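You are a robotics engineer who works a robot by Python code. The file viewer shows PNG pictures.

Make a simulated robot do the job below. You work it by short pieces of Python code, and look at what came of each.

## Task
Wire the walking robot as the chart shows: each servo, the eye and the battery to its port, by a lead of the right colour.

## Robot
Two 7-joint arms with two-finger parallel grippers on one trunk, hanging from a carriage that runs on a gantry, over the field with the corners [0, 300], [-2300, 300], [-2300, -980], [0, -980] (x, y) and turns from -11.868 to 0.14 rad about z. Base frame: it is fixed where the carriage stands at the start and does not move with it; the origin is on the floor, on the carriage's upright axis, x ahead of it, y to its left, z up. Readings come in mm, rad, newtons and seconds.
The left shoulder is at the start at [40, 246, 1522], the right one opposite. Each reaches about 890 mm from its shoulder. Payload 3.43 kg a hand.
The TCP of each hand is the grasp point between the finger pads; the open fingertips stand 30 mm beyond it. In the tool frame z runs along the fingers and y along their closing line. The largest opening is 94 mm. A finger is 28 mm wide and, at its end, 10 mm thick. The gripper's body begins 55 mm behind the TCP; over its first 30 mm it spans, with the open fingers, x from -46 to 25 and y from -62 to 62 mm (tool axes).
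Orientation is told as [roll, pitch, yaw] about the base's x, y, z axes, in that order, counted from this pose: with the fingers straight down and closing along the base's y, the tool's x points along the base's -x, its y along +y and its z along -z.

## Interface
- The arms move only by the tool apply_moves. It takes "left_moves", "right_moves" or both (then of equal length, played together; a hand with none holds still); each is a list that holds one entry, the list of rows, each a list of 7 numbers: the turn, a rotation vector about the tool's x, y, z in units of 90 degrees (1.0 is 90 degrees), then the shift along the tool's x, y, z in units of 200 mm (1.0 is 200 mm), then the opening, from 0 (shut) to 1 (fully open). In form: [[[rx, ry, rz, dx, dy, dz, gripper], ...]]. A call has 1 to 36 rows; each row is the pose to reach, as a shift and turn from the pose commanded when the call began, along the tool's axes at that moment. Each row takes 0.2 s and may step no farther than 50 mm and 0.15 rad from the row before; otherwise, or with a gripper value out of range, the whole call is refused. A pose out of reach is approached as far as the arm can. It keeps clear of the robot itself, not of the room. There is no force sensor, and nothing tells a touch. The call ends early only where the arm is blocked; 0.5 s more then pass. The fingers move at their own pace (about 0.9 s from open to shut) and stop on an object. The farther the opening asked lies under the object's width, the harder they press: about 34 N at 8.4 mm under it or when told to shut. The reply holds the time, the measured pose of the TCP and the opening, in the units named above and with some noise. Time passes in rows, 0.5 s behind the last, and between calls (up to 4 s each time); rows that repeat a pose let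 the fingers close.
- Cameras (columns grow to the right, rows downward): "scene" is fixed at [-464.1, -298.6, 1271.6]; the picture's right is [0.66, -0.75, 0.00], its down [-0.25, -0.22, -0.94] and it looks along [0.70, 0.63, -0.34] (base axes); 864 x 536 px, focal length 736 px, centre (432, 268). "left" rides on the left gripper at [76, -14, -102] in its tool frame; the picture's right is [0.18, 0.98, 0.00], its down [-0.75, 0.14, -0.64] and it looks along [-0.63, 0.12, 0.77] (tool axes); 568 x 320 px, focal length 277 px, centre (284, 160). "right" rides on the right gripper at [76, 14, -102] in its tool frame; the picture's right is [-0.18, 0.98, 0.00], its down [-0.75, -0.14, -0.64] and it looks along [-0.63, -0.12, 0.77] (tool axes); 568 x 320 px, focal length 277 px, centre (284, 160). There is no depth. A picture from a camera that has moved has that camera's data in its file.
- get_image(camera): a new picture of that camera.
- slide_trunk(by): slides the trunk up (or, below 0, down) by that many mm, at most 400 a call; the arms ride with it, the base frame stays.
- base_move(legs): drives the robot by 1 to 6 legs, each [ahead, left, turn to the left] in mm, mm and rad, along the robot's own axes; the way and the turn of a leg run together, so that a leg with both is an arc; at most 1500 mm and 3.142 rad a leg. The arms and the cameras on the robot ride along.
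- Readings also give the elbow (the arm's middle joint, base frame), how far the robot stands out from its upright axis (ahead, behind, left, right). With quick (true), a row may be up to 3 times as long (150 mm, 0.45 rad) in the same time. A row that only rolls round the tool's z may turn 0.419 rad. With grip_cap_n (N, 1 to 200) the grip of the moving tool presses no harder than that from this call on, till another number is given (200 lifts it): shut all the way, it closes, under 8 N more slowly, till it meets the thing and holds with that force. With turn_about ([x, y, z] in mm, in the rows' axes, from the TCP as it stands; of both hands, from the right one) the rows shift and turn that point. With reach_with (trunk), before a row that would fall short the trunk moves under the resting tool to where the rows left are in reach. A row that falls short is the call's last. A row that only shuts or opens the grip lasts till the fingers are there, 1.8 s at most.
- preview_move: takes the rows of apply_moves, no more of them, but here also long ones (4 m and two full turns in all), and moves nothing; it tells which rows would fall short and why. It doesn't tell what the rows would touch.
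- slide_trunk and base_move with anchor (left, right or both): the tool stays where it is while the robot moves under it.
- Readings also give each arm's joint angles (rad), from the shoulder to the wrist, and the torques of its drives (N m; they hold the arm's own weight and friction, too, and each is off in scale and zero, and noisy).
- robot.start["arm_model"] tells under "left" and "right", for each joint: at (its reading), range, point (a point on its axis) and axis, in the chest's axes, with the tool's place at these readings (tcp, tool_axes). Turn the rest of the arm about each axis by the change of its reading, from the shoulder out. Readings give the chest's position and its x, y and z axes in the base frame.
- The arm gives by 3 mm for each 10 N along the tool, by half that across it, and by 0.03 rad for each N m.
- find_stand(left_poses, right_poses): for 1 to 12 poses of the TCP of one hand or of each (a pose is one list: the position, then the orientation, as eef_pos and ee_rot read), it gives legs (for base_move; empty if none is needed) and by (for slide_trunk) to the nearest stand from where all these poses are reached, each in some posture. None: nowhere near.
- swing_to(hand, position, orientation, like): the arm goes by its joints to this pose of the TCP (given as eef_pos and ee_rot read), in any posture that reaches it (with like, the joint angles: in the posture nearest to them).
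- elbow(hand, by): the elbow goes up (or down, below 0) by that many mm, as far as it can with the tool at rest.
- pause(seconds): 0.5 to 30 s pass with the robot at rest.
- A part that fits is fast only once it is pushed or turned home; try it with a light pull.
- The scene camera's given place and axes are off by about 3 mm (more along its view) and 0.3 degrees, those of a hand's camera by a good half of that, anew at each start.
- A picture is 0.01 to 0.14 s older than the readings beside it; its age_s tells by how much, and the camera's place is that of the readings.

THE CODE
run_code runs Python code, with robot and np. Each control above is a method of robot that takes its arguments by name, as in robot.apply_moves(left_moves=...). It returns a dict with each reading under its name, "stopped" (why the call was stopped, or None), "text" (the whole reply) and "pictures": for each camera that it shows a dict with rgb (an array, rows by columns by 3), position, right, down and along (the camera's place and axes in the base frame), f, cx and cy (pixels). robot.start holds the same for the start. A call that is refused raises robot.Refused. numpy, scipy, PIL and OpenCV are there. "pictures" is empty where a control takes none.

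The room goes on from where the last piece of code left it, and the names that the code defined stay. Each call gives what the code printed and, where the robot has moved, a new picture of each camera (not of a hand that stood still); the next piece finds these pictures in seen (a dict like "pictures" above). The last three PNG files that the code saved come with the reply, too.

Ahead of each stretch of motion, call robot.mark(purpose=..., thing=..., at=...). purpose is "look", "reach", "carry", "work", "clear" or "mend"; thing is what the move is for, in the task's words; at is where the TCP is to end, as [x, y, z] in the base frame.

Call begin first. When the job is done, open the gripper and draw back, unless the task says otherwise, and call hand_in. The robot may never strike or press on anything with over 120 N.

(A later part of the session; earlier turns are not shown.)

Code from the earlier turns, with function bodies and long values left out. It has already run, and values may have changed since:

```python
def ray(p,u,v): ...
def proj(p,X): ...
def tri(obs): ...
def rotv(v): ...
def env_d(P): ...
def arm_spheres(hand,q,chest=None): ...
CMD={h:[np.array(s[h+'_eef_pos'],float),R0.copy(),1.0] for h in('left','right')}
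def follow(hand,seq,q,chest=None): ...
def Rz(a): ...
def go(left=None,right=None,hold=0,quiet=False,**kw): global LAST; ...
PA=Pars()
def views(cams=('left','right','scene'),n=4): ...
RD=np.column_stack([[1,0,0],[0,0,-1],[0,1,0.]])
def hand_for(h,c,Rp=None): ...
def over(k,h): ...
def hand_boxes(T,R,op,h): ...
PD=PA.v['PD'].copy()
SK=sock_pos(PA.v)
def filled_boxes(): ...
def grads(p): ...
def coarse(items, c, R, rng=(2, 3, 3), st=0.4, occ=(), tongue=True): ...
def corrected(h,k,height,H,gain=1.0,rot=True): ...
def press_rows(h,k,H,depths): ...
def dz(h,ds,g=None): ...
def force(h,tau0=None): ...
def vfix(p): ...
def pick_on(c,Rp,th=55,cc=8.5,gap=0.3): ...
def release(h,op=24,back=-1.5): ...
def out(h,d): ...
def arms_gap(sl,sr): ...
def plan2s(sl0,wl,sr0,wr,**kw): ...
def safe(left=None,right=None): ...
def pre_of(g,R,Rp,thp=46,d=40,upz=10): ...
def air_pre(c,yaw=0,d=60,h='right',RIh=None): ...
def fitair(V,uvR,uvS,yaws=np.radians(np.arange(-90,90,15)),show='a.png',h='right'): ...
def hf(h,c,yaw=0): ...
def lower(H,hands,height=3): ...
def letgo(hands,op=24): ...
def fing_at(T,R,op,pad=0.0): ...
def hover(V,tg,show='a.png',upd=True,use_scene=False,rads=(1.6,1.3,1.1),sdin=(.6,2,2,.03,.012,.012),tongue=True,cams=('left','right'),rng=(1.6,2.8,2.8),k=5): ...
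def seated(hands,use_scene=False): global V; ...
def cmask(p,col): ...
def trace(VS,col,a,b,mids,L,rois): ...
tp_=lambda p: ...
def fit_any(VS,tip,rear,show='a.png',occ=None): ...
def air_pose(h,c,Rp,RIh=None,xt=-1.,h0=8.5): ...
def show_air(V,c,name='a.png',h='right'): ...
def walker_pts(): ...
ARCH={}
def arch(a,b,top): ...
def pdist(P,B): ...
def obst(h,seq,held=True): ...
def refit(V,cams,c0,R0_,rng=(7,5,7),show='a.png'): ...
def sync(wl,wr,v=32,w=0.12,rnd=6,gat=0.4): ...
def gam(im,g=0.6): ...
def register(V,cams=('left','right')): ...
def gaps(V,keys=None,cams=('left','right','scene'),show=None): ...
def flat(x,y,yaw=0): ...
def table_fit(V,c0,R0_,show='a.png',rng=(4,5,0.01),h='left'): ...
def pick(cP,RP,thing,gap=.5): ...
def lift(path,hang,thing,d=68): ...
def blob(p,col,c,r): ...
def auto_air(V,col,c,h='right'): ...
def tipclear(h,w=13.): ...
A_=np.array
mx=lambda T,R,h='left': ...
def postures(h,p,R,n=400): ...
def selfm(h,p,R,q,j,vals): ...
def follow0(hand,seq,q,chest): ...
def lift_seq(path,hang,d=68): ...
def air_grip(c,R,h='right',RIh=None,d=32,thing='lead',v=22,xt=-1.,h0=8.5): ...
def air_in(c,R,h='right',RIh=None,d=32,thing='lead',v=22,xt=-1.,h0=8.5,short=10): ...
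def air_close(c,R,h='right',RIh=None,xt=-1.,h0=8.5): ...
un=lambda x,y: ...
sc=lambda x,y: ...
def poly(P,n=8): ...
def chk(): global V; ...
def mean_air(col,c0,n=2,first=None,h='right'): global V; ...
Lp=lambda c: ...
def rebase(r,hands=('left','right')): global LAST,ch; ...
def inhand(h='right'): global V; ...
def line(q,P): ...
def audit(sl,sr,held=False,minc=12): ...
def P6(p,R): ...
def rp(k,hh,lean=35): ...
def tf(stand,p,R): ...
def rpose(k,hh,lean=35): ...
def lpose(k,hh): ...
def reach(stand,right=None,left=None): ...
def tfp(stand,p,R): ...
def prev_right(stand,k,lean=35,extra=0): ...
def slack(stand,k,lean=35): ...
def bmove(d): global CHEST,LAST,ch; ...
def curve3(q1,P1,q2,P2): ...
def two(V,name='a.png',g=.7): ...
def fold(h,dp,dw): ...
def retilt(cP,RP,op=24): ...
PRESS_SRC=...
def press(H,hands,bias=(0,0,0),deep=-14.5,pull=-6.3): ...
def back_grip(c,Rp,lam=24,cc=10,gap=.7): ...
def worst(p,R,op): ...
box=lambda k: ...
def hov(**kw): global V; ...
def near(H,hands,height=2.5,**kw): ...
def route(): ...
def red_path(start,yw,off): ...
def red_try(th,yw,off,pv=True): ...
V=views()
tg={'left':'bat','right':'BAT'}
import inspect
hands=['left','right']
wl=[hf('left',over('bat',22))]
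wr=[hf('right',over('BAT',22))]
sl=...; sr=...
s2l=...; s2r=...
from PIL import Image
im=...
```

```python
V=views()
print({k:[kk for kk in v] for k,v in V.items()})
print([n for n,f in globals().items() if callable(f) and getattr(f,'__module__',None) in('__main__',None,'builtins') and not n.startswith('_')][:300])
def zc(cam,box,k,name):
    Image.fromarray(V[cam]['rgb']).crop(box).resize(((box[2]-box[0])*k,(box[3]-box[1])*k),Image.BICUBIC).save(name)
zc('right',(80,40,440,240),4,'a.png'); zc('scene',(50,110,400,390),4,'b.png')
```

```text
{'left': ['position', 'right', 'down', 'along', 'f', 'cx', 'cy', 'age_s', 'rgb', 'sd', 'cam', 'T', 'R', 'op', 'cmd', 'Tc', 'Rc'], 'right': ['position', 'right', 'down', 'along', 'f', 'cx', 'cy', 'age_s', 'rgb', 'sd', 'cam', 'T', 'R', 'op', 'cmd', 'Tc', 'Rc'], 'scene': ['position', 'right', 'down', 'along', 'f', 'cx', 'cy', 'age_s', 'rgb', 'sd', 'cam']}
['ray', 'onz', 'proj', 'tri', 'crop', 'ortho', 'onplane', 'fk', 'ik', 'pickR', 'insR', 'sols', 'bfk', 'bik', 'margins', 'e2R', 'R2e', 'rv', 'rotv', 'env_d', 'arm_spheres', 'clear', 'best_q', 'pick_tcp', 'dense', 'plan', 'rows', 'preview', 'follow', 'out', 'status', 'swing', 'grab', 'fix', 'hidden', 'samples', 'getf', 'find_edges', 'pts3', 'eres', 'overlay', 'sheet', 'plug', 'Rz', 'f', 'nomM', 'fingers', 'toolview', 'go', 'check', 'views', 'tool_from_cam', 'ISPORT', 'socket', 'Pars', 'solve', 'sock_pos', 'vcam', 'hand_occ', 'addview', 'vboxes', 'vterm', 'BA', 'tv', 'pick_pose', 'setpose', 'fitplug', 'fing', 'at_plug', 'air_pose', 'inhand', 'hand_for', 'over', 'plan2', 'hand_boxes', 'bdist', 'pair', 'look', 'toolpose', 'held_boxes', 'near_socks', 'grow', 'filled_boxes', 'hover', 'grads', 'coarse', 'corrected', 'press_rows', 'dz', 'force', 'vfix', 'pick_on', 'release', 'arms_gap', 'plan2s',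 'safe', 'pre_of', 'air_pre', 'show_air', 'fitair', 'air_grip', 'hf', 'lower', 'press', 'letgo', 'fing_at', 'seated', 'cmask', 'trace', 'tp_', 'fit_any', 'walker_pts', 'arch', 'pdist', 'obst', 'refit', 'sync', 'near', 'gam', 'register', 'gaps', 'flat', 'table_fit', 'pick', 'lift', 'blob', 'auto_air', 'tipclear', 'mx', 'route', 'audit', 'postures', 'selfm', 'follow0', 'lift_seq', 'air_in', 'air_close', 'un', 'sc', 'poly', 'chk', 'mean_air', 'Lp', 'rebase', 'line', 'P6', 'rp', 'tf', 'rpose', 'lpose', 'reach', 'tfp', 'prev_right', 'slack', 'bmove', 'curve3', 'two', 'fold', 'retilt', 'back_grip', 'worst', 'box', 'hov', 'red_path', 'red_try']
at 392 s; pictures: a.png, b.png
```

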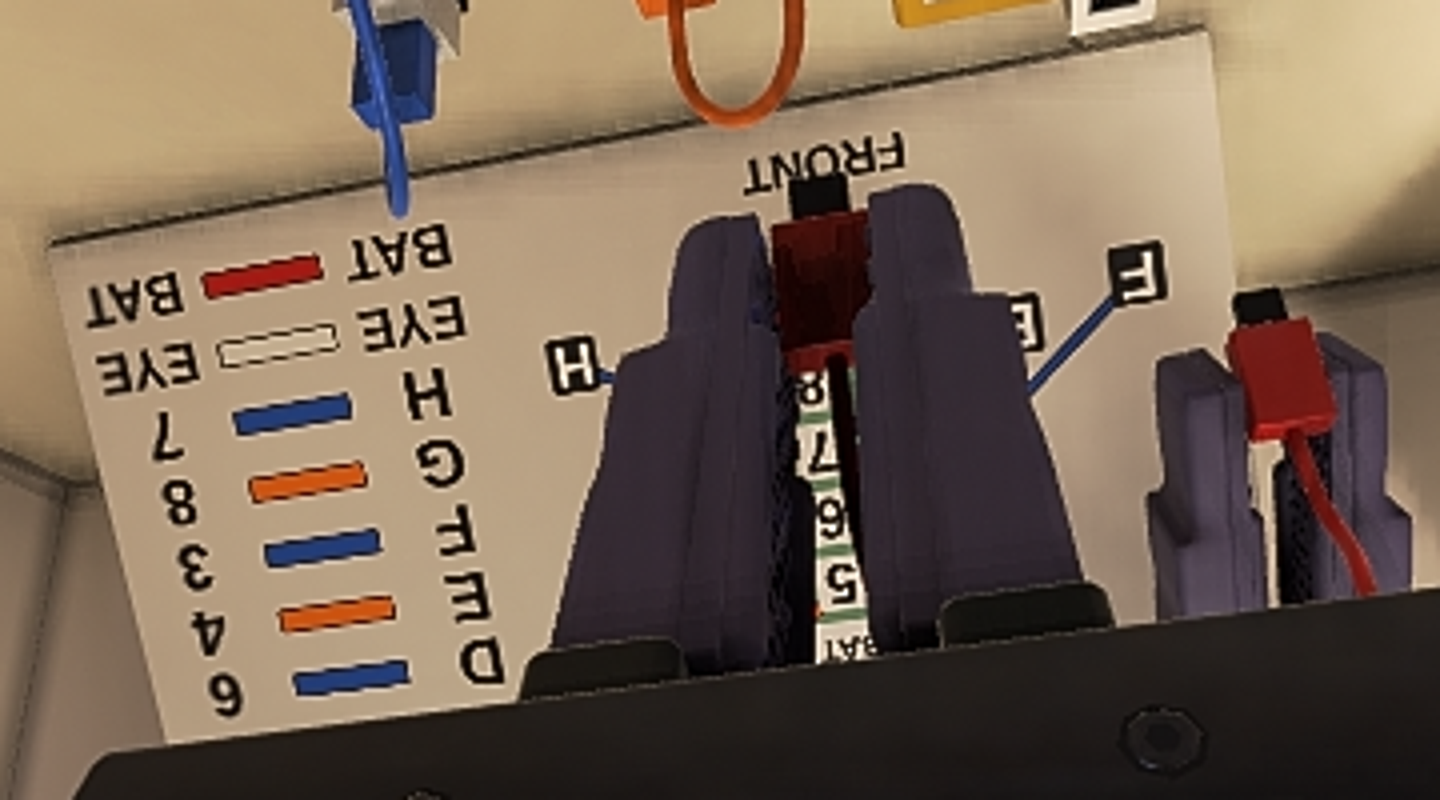

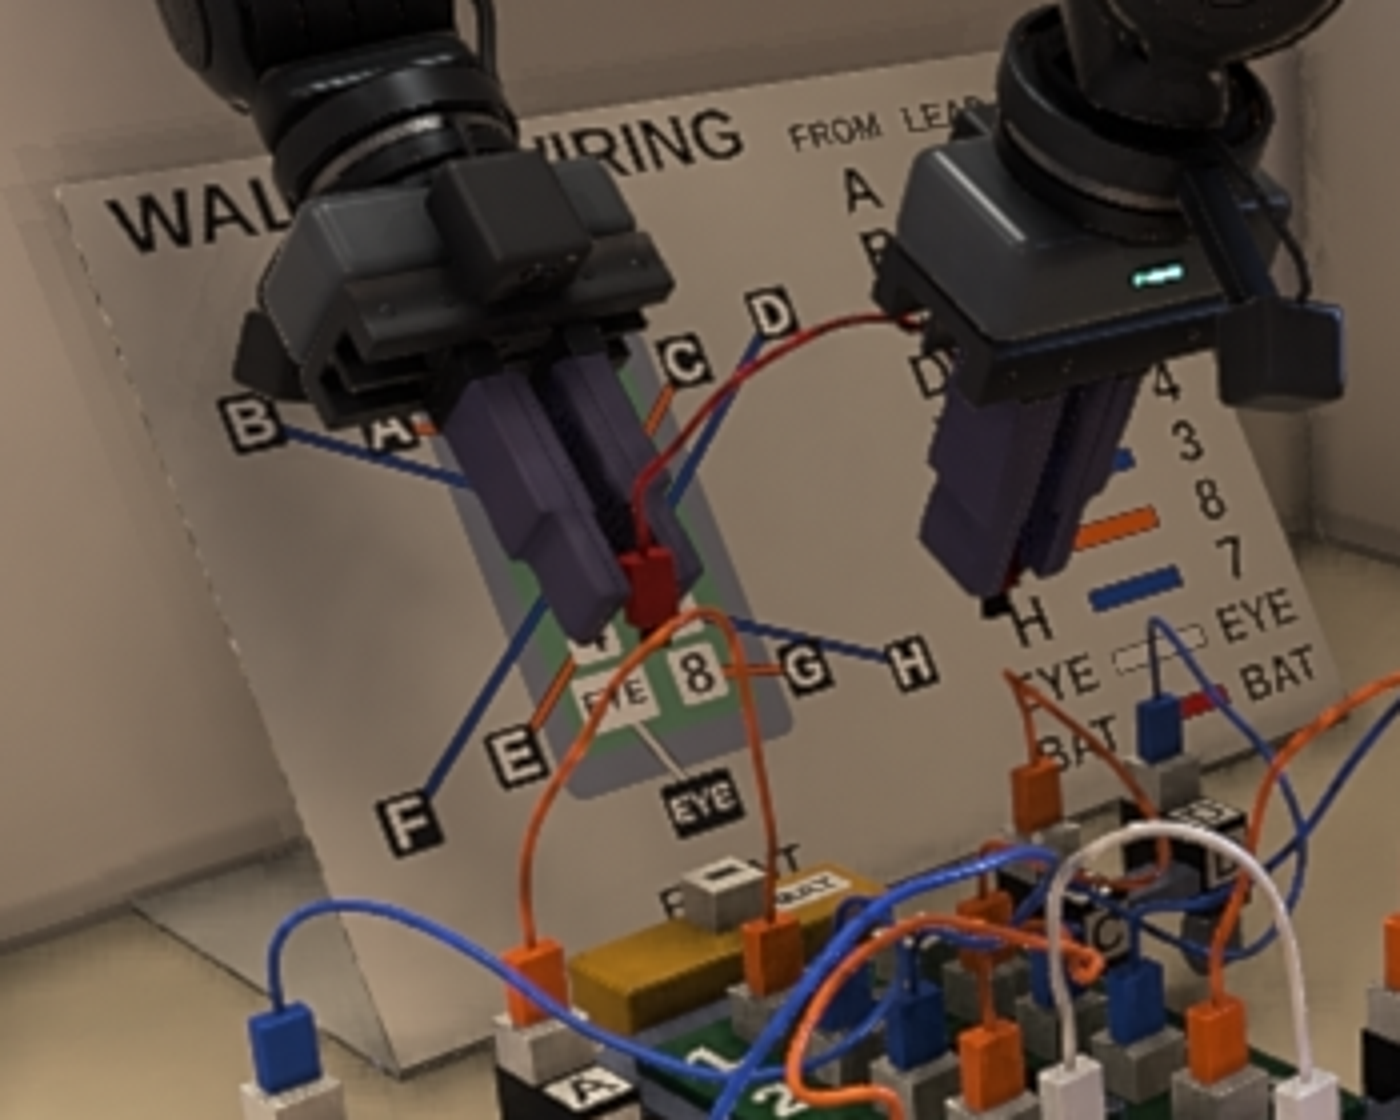

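```python
def ray_(v,u,w):
    d=A_(v['along'])+A_(v['right'])*(u-v['cx'])/v['f']+A_(v['down'])*(w-v['cy'])/v['f']; return A_(v['position']),d/np.linalg.norm(d)
def tri_(rs):
    Am=sum(np.eye(3)-np.outer(d,d) for o,d in rs); b=sum((np.eye(3)-np.outer(d,d))@o for o,d in rs); p=np.linalg.solve(Am,b)
    return p,max(np.linalg.norm(np.cross(p-o,d)) for o,d in rs)
def pj(v,P):
    P=np.atleast_2d(P)-A_(v['position']); z=P@A_(v['along']); return np.c_[v['cx']+v['f']*(P@A_(v['right']))/z,v['cy']+v['f']*(P@A_(v['down']))/z]
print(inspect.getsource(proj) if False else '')
cr={'F':((1137,273),(409,824)),'H':((572,365),(910,661)),'LL':((1207,33),(402,1072)),'8':((180,502),(1210,500)),'3':((195,568),(1188,442)),'7':((163,434),(1232,556)),'4':((210,632),(1167,383))}
Pc={}
for k,(a,b) in cr.items():
    p,e=tri_([ray_(V['right'],80+a[0]/4,40+a[1]/4),ray_(V['scene'],50+b[0]/4,110+b[1]/4)]); Pc[k]=p
    print(k,p.round(1),round(e,1),'model dist',round((p[1]-515)*-0.870+(p[2]-822)*.493,1))
for a in((1207,33),(50,246)):
    o,d=ray_(V['right'],80+a[0]/4,40+a[1]/4); print('on table',(o+d*(821-o[2])/d[2]).round(1))
o,d=ray_(V['scene'],50+402/4,110+1072/4); print('scene LL',(o+d*(821-o[2])/d[2]).round(1))
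X_=A_(list(Pc.values())); c0=X_.mean(0); n0=np.linalg.svd(X_-c0)[2][2]; n0*=np.sign(n0[2]); print(c0,n0,(X_-c0)@n0)
o,d=ray_(V['scene'],50+57/4,110+188/4); print('TL',(o+d*((c0-o)@n0)/(d@n0)).round(1))
print(V['left']['T'],V['left']['position'],V['right']['T'],V['right']['position'])
```

```text
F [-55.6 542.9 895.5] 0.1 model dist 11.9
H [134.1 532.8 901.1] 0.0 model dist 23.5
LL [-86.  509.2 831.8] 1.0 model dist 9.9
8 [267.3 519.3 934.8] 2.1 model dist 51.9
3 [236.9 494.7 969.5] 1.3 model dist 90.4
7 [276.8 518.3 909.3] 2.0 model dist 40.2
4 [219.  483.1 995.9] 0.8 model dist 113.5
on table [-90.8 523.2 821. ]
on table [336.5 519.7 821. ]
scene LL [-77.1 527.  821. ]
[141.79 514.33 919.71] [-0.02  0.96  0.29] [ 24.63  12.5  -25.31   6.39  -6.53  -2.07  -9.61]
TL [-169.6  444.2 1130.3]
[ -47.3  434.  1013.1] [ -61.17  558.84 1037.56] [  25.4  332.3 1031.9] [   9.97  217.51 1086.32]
at 392 s; pictures: none, as the robot has not moved
```

```python
from scipy.optimize import least_squares
cR=vfix(V['right']); cS=vfix(V['scene']); cL=vfix(V['left'])
fr=lambda a:(80+a[0]/4-.5,40+a[1]/4-.5); fs=lambda b:(50+b[0]/4-.5,110+b[1]/4-.5)
for k,(a,b) in cr.items(): 
    p,e=tri([(cR,*fr(a)),(cS,*fs(b))]); print(k,p.round(1),e,'model dist',round((p[1]-515)*-0.870+(p[2]-822)*.493,1))
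def plane(x):
    x0,y0,z0,ps,ta=x[:5]; e1=A_([np.cos(ps),np.sin(ps),0]); nb=A_([-np.sin(ps),np.cos(ps),0]); e2=nb*np.sin(ta)+A_([0,0,np.cos(ta)]); return A_([x0,y0,z0]),e1,e2,np.cross(e1,e2)
def uv(c,px,pl):
    o,d=ray(c,*px); O,e1,e2,n=pl; p=o+d*((O-o)@n)/(d@n); return A_([(p-O)@e1,(p-O)@e2])
def res(x):
    pl=plane(x); Wd=x[5]; r=[(x[2]-822)/1.]
    for k,(a,b) in cr.items(): r+=list((uv(cR,fr(a),pl)-uv(cS,fs(b),pl))/1.5)
    r+=list(uv(cR,fr((1207,33)),pl)); r+=list(uv(cS,fs((402,1072)),pl)/1.5)
    r+=list(uv(cR,fr((50,246)),pl)-[Wd,0])
    r+=[uv(cR,fr((1235,288)),pl)[0],uv(cR,fr((169,742)),pl)[0]-Wd,uv(cS,fs((57,188)),pl)[0]/1.5]
    r+=[(uv(cS,fs((57,188)),pl)[1]-uv(cS,fs((995,52)),pl)[1])/2]
    a=[uv(cR,fr(p),pl) for p in((263,276),(293,414),(308,482),(323,548),(337,614),(351,678))]; a=A_(a); j=A_([0,2,3,4,5,6]); r+=list((a[:,0]-a[:,0].mean())/.4)+list((a[:,1]-np.polyval(np.polyfit(j,a[:,1],1),j))/.4)
    return A_(r)
s_=least_squares(res,[-87,520,822,0,.5,428],x_scale=[1,1,1,.01,.01,1]); PLN=plane(s_.x); print(s_.x.round(3),np.degrees(s_.x[4]),s_.fun.round(1)); print(np.sqrt(np.diag(np.linalg.inv(s_.jac.T@s_.jac))).round(3))
print(PLN, uv(cS,fs((57,188)),PLN))
nC=PLN[3]*np.sign(PLN[3][2])
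for z in(900,950,1000): 
    t=(z-PLN[0][2])/PLN[2][2]; print(z,(PLN[0]+40*PLN[1]+t*PLN[2]).round(1),'old y',515+150*(z-822)/265)
```

```text
F [-55.8 552.7 889. ] [array([0.2, 0.6]), array([0.3, 0.5])] model dist 0.2
H [143.4 552.8 889.2] [array([0.6, 1. ]), array([0.8, 0.8])] model dist 0.2
LL [-86.9 516.6 825.4] [array([0.1, 0.1]), array([0.1, 0.1])] model dist 0.3
8 [302.5 562.2 913.5] [array([0.8, 0.3]), array([0.7, 0.2])] model dist 4.0
3 [313.9 587.8 930.5] [array([0.4, 0.4]), array([0.4, 0.3])] model dist -9.9
7 [291.4 537.1 898. ] [array([1.3, 0.3]), array([1.1, 0.1])] model dist 18.2
4 [315.6 602.  952.7] [array([0. , 0.4]), array([0.1, 0.3])] model dist -11.3
[-87.1  517.35 823.5   -0.01   0.52 420.59] 29.81686601684728 [ 1.5 -0.5 -1.2  0.9 -2.1 -0.6 -0.5  1.4 -1.1  1.2 -0.7  1.8 -2.3  0.5 -0.8 -0.2  0.7  0.5  1.  -0.2 -0.1 -0.2  0.2  0.  -0.5  0.1  0.3  0.1 -0.4
 -0.  -0.   0.  -0.2  0.2 -0.2  0.3 -0.2]
[0.61 1.   0.71 0.   0.01 1.51]
(array([-87.1 , 517.35, 823.51]), array([ 1.  , -0.01,  0.  ]), array([0.  , 0.5 , 0.87]), array([-0.01, -0.87,  0.5 ])) [  0.07 301.73]
900 [-46.7 560.9 900. ] old y 559.1509433962265
950 [-46.5 589.5 950. ] old y 587.4528301886793
1000 [ -46.3  618.2 1000. ] old y 615.7547169811321
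at 392 s; pictures: none, as the robot has not moved
```

```python
from PIL import ImageDraw
import itertools
def cambox(c,lo,hi):
    M=np.column_stack([c['right'],c['down'],c['along']]); return A_([c['position']+M@A_(p) for p in itertools.product(*zip(lo,hi))])
def drawbox(lo,hi):
    ims=[]
    for c,box in((cR,(335,140,405,225)),(cL,(90,155,160,240))):
        k=12; im=Image.fromarray(V['scene']['rgb']).crop(box).resize(((box[2]-box[0])*k,(box[3]-box[1])*k),Image.BICUBIC).point(lambda v:int(255*(v/255)**.55)); d=ImageDraw.Draw(im)
        P=(proj(cS,cambox(c,lo,hi))+.5-box[:2])*k
        for i in range(8):
            for b in(1,2,4):
                if not i&b: d.line([tuple(P[i]),tuple(P[i|b])],fill=(0,255,0))
        q=(proj(cS,c['position'])+.5-box[:2])*k; d.ellipse([q[0]-4,q[1]-4,q[0]+4,q[1]+4],fill=(255,0,0)); ims.append(im)
    W_=Image.new('RGB',(1680,1020)); W_.paste(ims[0],(0,0)); W_.paste(ims[1],(840,0)); W_.save('a.png')
drawbox((-12,-12,-22),(12,12,-1))
```

```text
at 392 s; pictures: a.png
```

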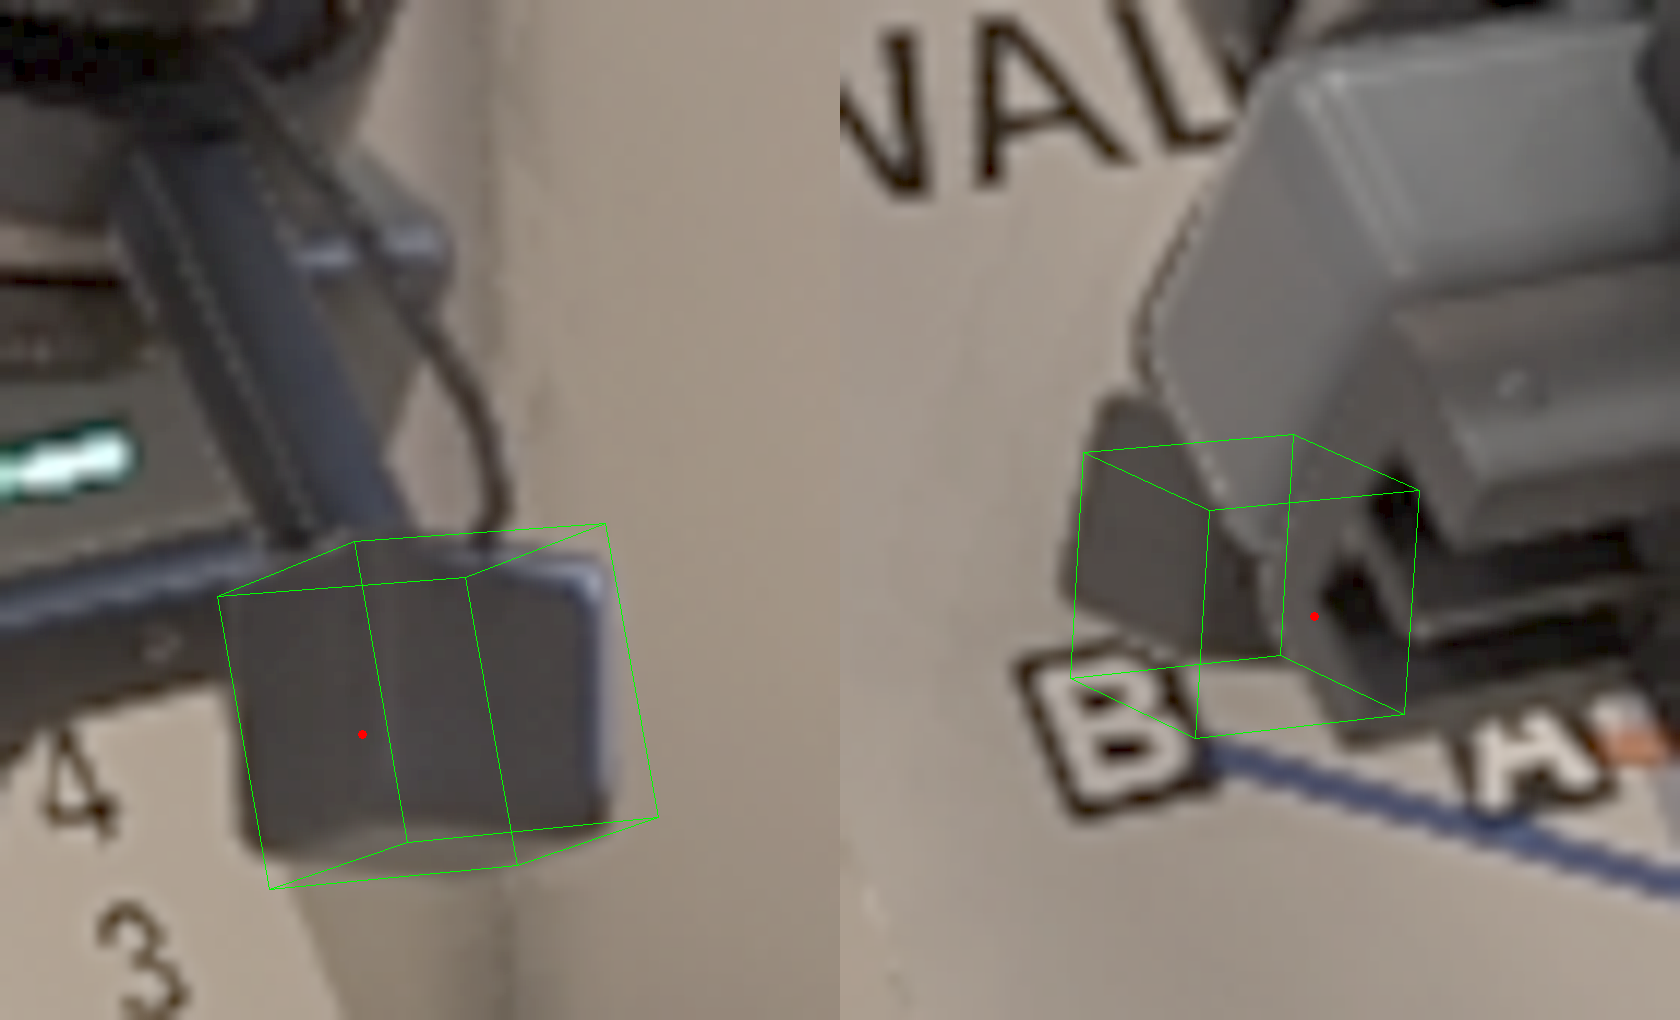

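```python
Tl,Rl=V['left']['T'],V['left']['R']
Bx=(cambox(cL,(-13,-13,-23),(13,13,0))-Tl)@Rl     # housing corners in the tool frame
print(Bx.round(1))
cd=lambda P:(np.atleast_2d(P)-PLN[0])@nC
for hgt in(22,2.5,-7.7,-14.5):
    p,R,_=hf('left',over('bat',hgt)); print(hgt,p.round(1),'housing gap %.1f'%cd(p+Bx@R.T).min(),'body',[round(float(min(cd(c+(A_(s)*hh)@RR_.T)[0] for s in itertools.product((-1,1),repeat=3)))) for c,RR_,hh in hand_boxes(p,R,13,'left')[-5:-1]])
    ql,_=follow('left',[(p,R,0)],LAST['left_joint angles'],A_(LAST['chest position'])); S=arm_spheres('left',ql[-1],A_(LAST['chest position'])); print('   spheres',(env_d(S[:,:3])['chart']-S[:,3]).round())
```

```text
[[ 100.6  -31.8 -110.2]
 [  86.1  -29.   -92.6]
 [  81.   -28.1 -126.9]
 [  66.5  -25.3 -109.2]
 [ 105.4   -6.2 -110.3]
 [  91.    -3.5  -92.6]
 [  85.8   -2.5 -126.9]
 [  71.4    0.2 -109.3]]
22 [-34.  432.6 962.5] housing gap 16.7 body [95, 145, 69, 50]
   spheres [473. 410. 356. 313. 286. 294. 230. 169. 118.  77.  82.  56.  56.  66.  75.  99.  99.   5. 115. 125.]
2.5 [-34.  432.6 943. ] housing gap 7.0 body [85, 136, 60, 40]
   spheres [473. 408. 350. 304. 272. 280. 216. 155. 103.  64.  69.  47.  47.  56.  65.  89.  90.  -4. 105. 116.]
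-7.7 [-34.  432.6 932.8] housing gap 1.9 body [80, 131, 55, 35]
   spheres [473. 407. 347. 299. 265. 273. 208. 147.  96.  58.  63.  42.  42.  51.  60.  84.  85.  -9. 100. 111.]
-14.5 [-34.  432.6 926. ] housing gap -1.4 body [76, 127, 51, 32]
   spheres [473. 406. 345. 295. 260. 268. 203. 142.  91.  55.  60.  38.  38.  48.  57.  81.  81. -13.  97. 107.]
at 392 s; pictures: none, as the robot has not moved
```

```python
TILT={'left':rotv(A_([np.radians(2.0),0,0])),'right':np.eye(3)}
def corrected(h,k,height,H,gain=1.0,rot=True):
    c,R,e,(T,Rt)=H[h]; dR=(TILT[h]@Rz(PA.v['W'][2])@RD)@R.T if rot else np.eye(3)
    tip=SK[k]+e; new=SK[k]+np.array([e[0]*(1-gain),e[1]*(1-gain),height])
    Tn=new+dR@(T-tip)
    return CMD[h][0]+(Tn-T),dR@CMD[h][1]
def hft(h,k,hgt): return (*hand_for(h,SK[k]+[0,0,hgt]+TILT[h]@A_([0,0,PD[1]/2+PD[4]]),TILT[h]@RD),None)
for hgt in(20,2.5,-7.7,-14.5):
    p,R,_=hft('left','bat',hgt); print(hgt,p.round(1),'housing gap %.1f'%cd(p+Bx@R.T).min())
sl,sr=sync([hft('left','bat',56),hft('left','bat',20)],[hft('right','BAT',66),hft('right','BAT',20)],v=24)
audit(sl,sr,True,minc=6)
robot.mark(purpose='carry',thing='red lead to battery and BAT',at=sl[-1][0].tolist())
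r=go(left=sl,right=sr,hold=1)
H=hov(sdin=(.4,.6,.6,.015,.01,.01),rng=(1.6,2.8,2.8))
```

```text
20 [-34.  431.4 961.4] housing gap 20.3
2.5 [-34.  431.4 943.9] housing gap 11.6
-7.7 [-34.  431.4 933.7] housing gap 6.5
-14.5 [-34.  431.4 926.9] housing gap 3.1
left 6 True margin 0.53 j4 {'wallx': 472, 'wally': 16, 'sill': 546, 'chart': 9, 'table': 112, 'walker': 19}
left walker [70 62 49 36 26 22]
right 6 True margin 0.14 j2 {'wallx': 387, 'wally': 349, 'sill': 337, 'chart': 200, 'table': 113, 'walker': 20}
right walker [59 55 45 33 24 20]
right white [67 54 36 19  9  5]
right G8 [53 47 37 25 18 15]
right C5 [19 22 19 19 15 14]
hands gap [55 47 43 42 42 42] 
plug dist [89 77 68 65 64 64]
both: every row is in reach
arms gap [74 64 56 54 53 53]
l [-31.6 428.3 961.2] err [ 2.4 -3.1 -0.2] [-5.  3. -7.] op 12.8 q [ 1.11  1.53 -2.06  1.85 -0.52  0.44  0.21]
r [ -8.7 331.4 965.7] err [ 1.2 -1.6  1.7] [ 2. -4. 11.] op 13.1 q [ 0.65 -0.23 -1.44  1.28 -0.9  -0.78  0.92]
t 394.7 chest [-263.5, 46.0, 1439.0]
  fit [(761, 0.25), (734, 0.27)] d [array([-0.3,  2. , -0.6, -1.8, -1.7,  0.4]), array([-1.2,  0.6, -0.5, -2.2, -0.4, -0.2])]
left bat tip-slot [ 2.15 -2.12 19.1 ] tilt [ 0.7 -0.6  0. ] inhand change [ 0.04  0.21 -0.49] [-0.9 -0.4 -0.6] sd [0.08 0.12 0.41]
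right BAT tip-slot [ 0.04 -0.92 21.21] tilt [ 0.3 -0.3  0.6] inhand change [-0.03 -0.04 -0.04] [ 0.4  0.1 -0.1] sd [0.07 0.2  0.31]
at 395 s; pictures: scene, right, left, a.png
```

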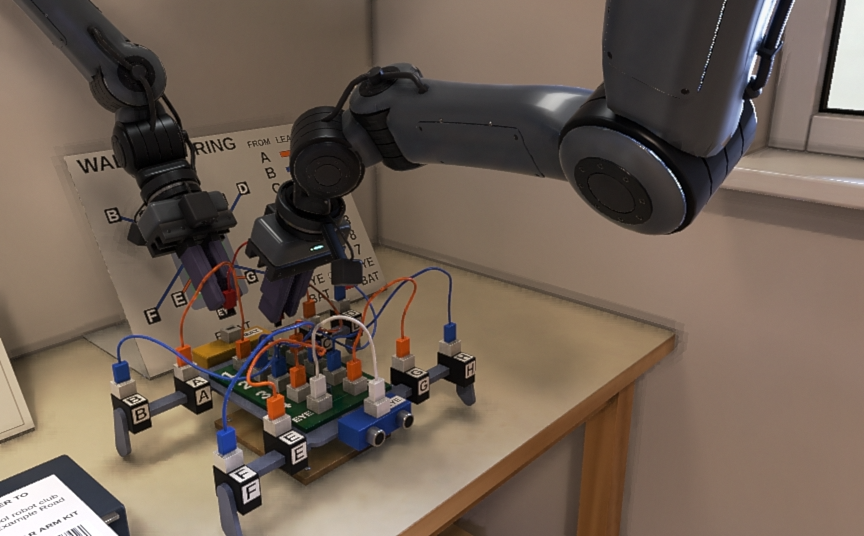

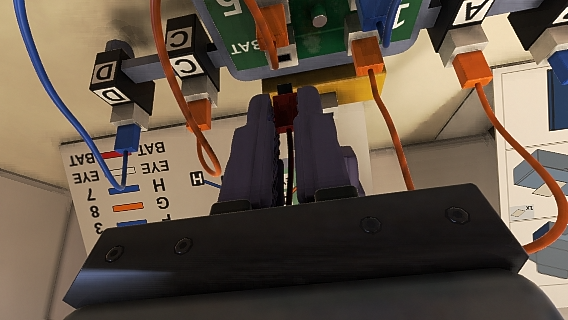

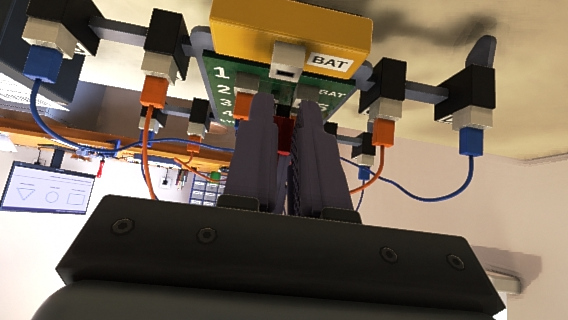

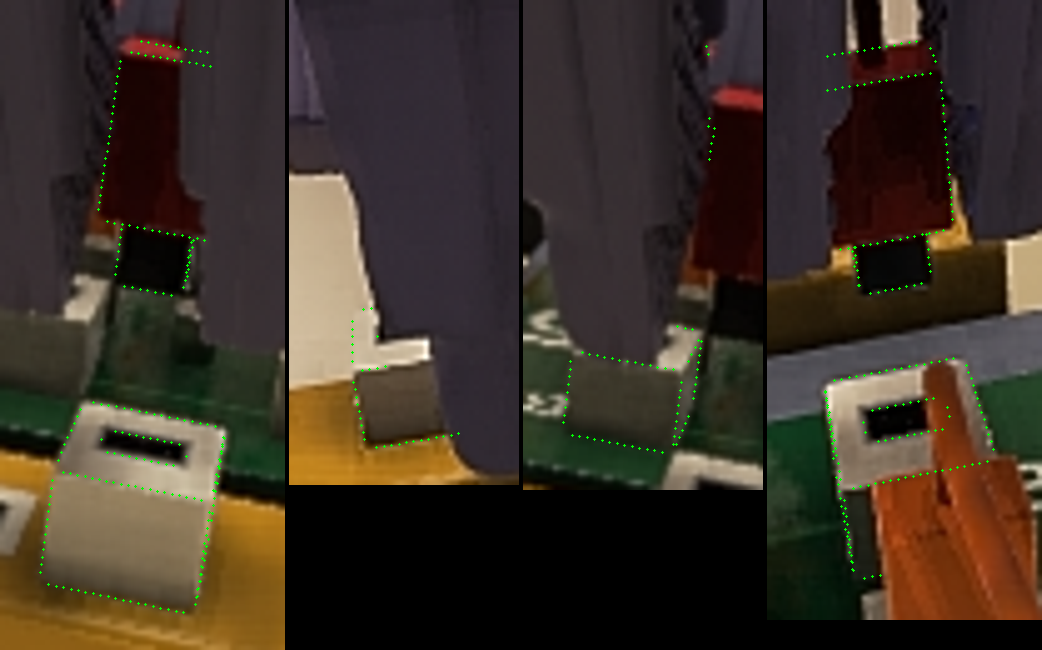

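```python
print(LAST['left_elbow'],LAST['left_joint torques'])
H=near(H,hands)
print('housing gap',cd(V['left']['T']+Bx@V['left']['R'].T).min().round(1))
```

```text
[-199.5, 629.3, 1412.3] [6.23, 10.21, 2.54, 2.36, 0.15, 0.37, -0.12]
l [-33.8 430.7 946.1] err [ 2.  -2.1  0.6] [ 2. -0. -6.] op 12.8 q [ 1.08  1.5  -2.07  1.83 -0.49  0.41  0.22]
r [-10.1 331.8 946.2] err [-0.3 -2.3  0.8] [ 3. -4. 13.] op 13.1 q [ 0.64 -0.24 -1.46  1.22 -0.85 -0.75  0.88]
t 395.8 chest [-263.6, 45.9, 1439.0]
  fit [(646, 0.26), (747, 0.29)] d [array([ 0.3,  0.5, -0.9, -3.6, -0.4,  1.8]), array([ 0.8,  0.8, -0.5, -5.7,  0.5,  1.5])]
left bat tip-slot [ 0.16 -0.44  2.99] tilt [ 1.9 -0.2 -0. ] inhand change [-0.1  -0.02 -0.03] [-0.4  0.  -0.1] sd [0.06 0.1  0.32]
right BAT tip-slot [ 0.39 -0.93  1.7 ] tilt [-0.5  0.1 -0.1] inhand change [-0.04 -0.06 -0.15] [-0.4  0.3 -0. ] sd [0.07 0.19 0.29]
housing gap 15.6
at 396 s; pictures: scene, right, left, a.png
```

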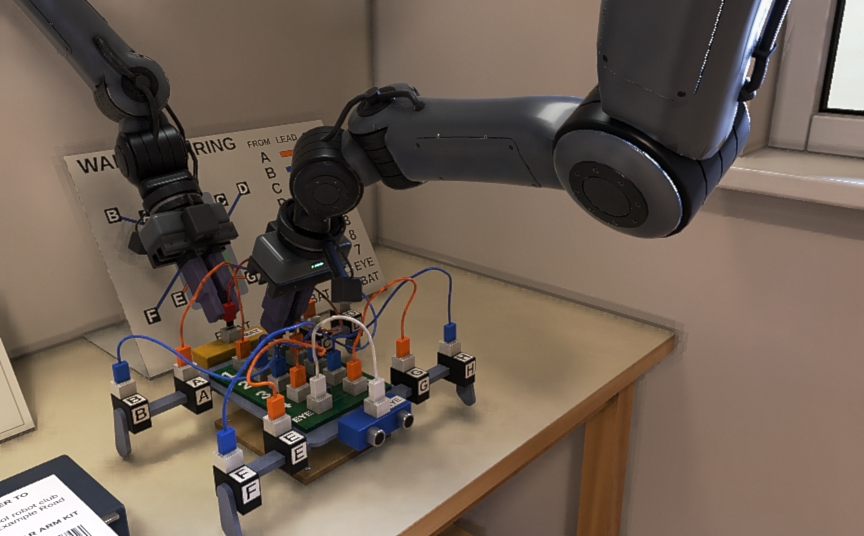

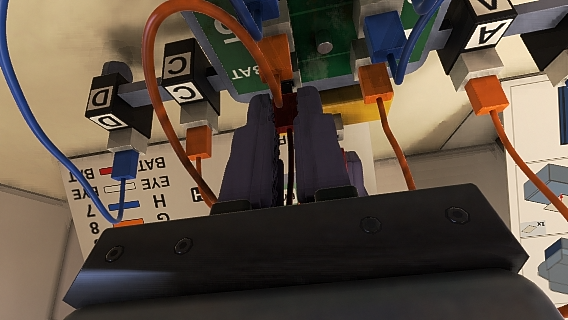

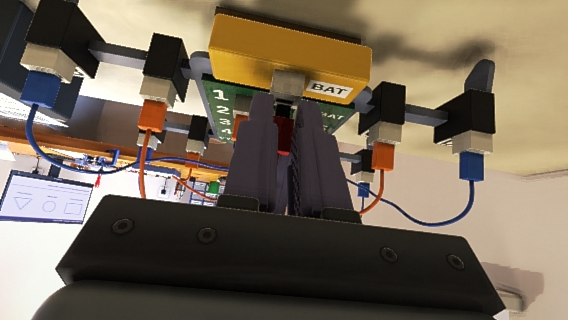

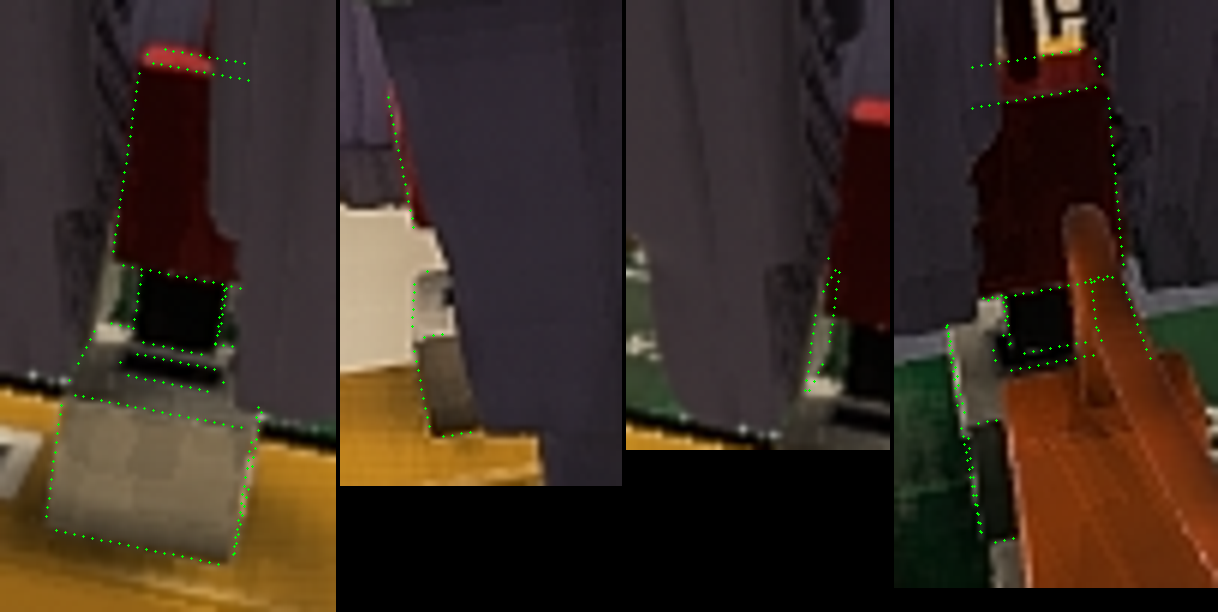

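```python
H3=hover(V,tg,show='a.png',upd=False,use_scene=True,cams=('left','right','scene'),rng=(.4,.8,.8),k=6,sdin=(.3,.4,.4,.01,.01,.01))
zc('scene',(190,270,310,370),12,'b.png')
```

```text
fit [(646, 0.26), (750, 0.29), (50, 0.13), (50, 0.13)] d [array([ 0.3,  0.5, -0.9, -3.6, -0.4,  1.7]), array([ 0.7,  0.8, -0.5, -4.7, -0. ,  1. ])]
left bat tip-slot [0.12 0.01 3.19] tilt [ 1.5 -0.1  0.2] inhand change [-0.03 -0.19  0.57] [-0.4 -0.2  0.1] sd [0.05 0.07 0.21]
right BAT tip-slot [ 0.33 -0.99  1.67] tilt [-0.7  0.  -0.4] inhand change [-0.   -0.02 -0.04] [-0.2  0.3  0. ] sd [0.06 0.18 0.27]
at 396 s; pictures: a.png, b.png
```

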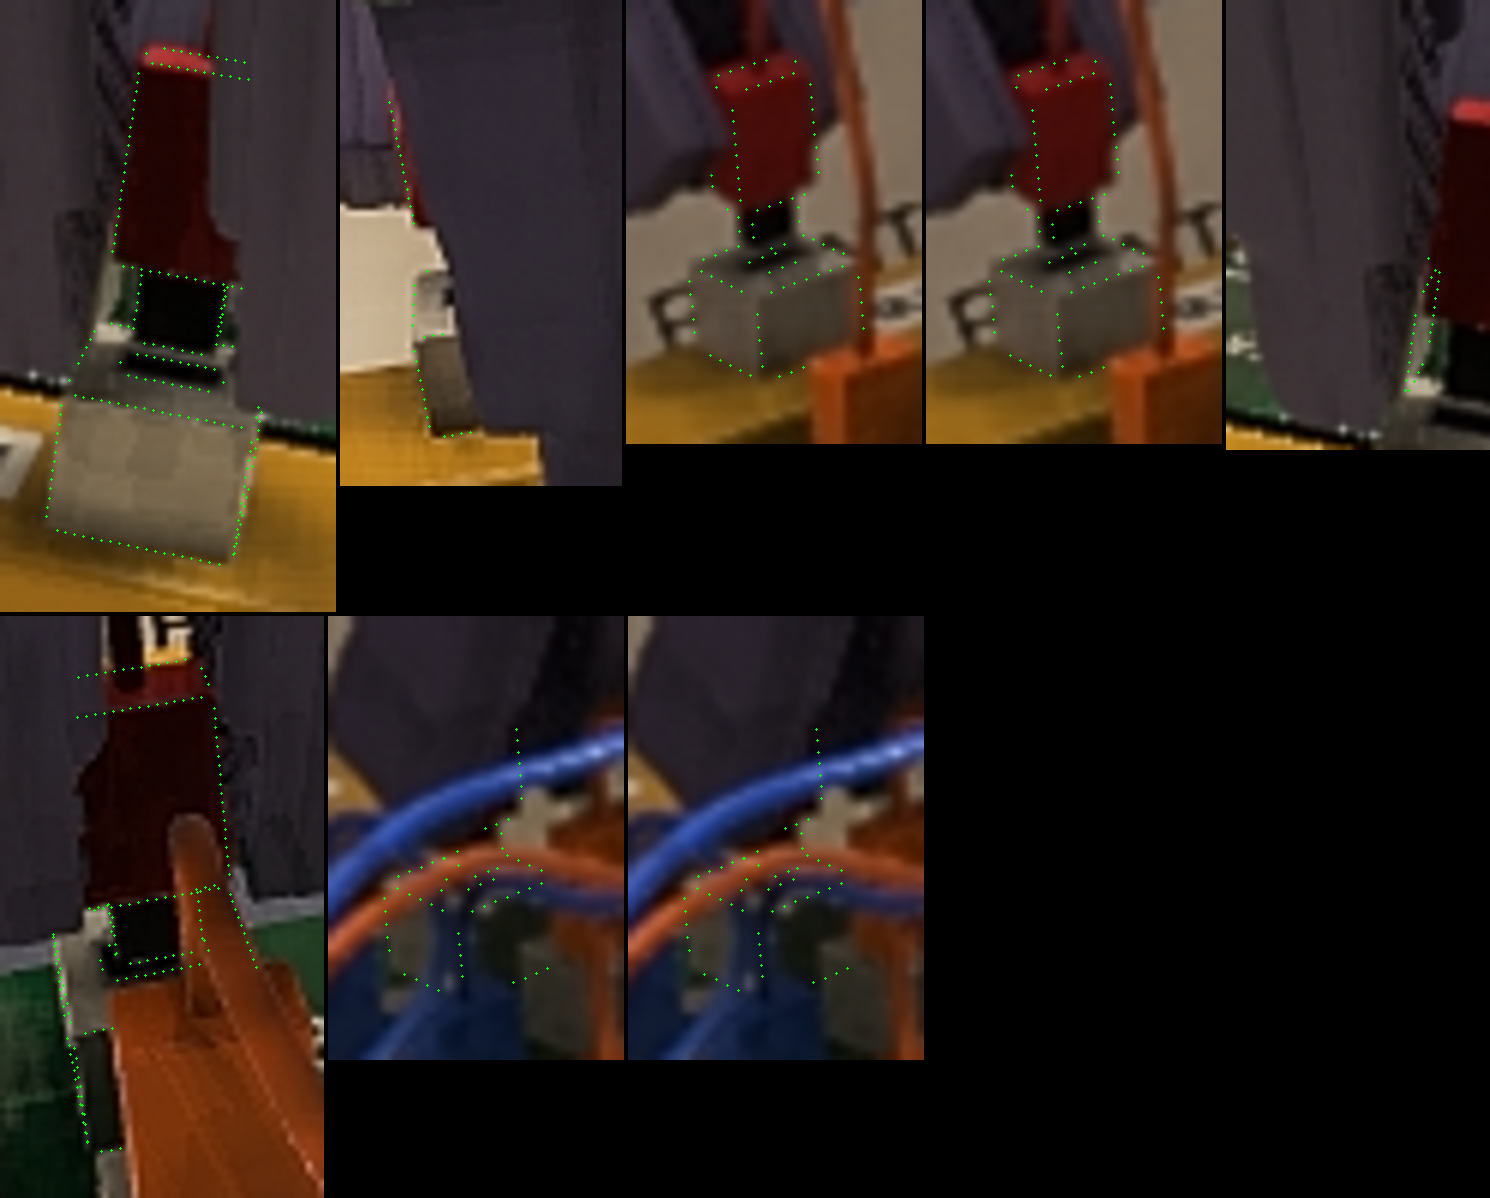

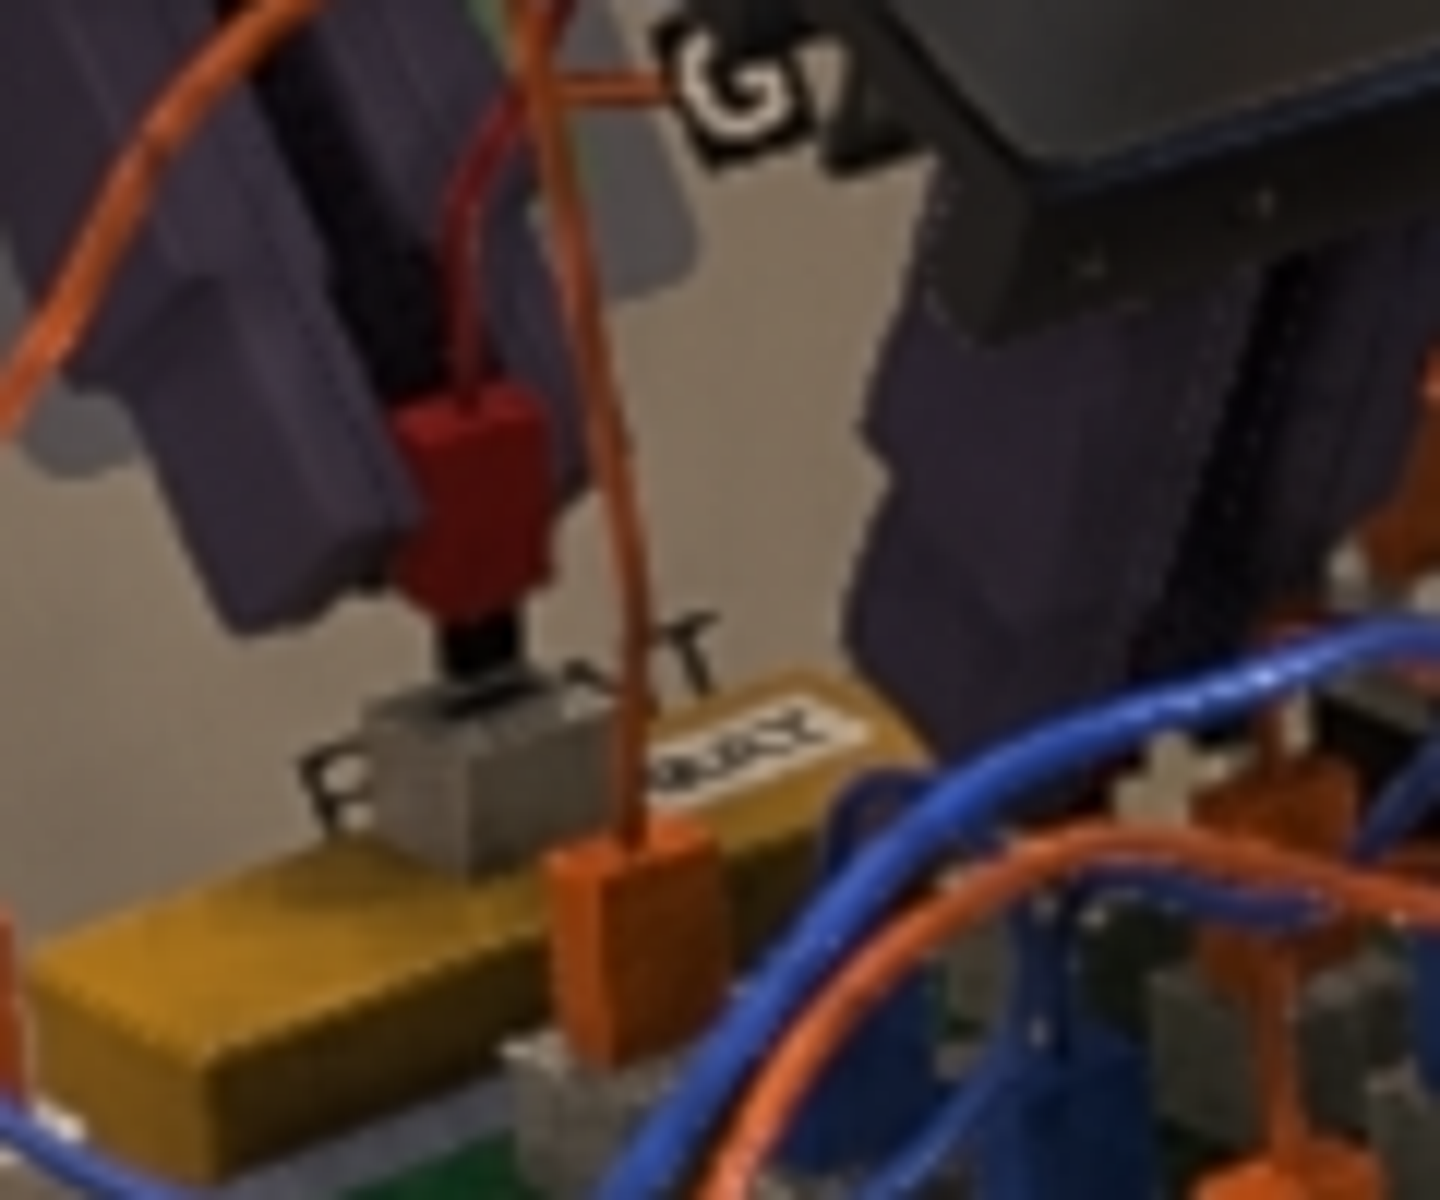

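```python
ok=press(H3,hands)
print(ok)
if ok: chk()
else: V=views()
print('housing gap',cd(V['left']['T']+Bx@V['left']['R'].T).min().round(1))
zc('scene',(190,270,310,370),12,'b.png')
```

```text
entered (cmd -6) {'left': -4.7, 'right': -2.9} [-10.5, -7.4]
pressed {'left': -8.8, 'right': -7.7} [-24.7, -11.3]
pulled (cmd -6.3) {'left': -7.8, 'right': -7.6} [5.0, -0.9]
True
bat gap ['l 0.58(0.07)', 's 0.47(0.14)']
BAT gap ['r 0.44(0.10)']
housing gap 11.3
at 399 s; pictures: scene, right, left, a.png, b.png
```

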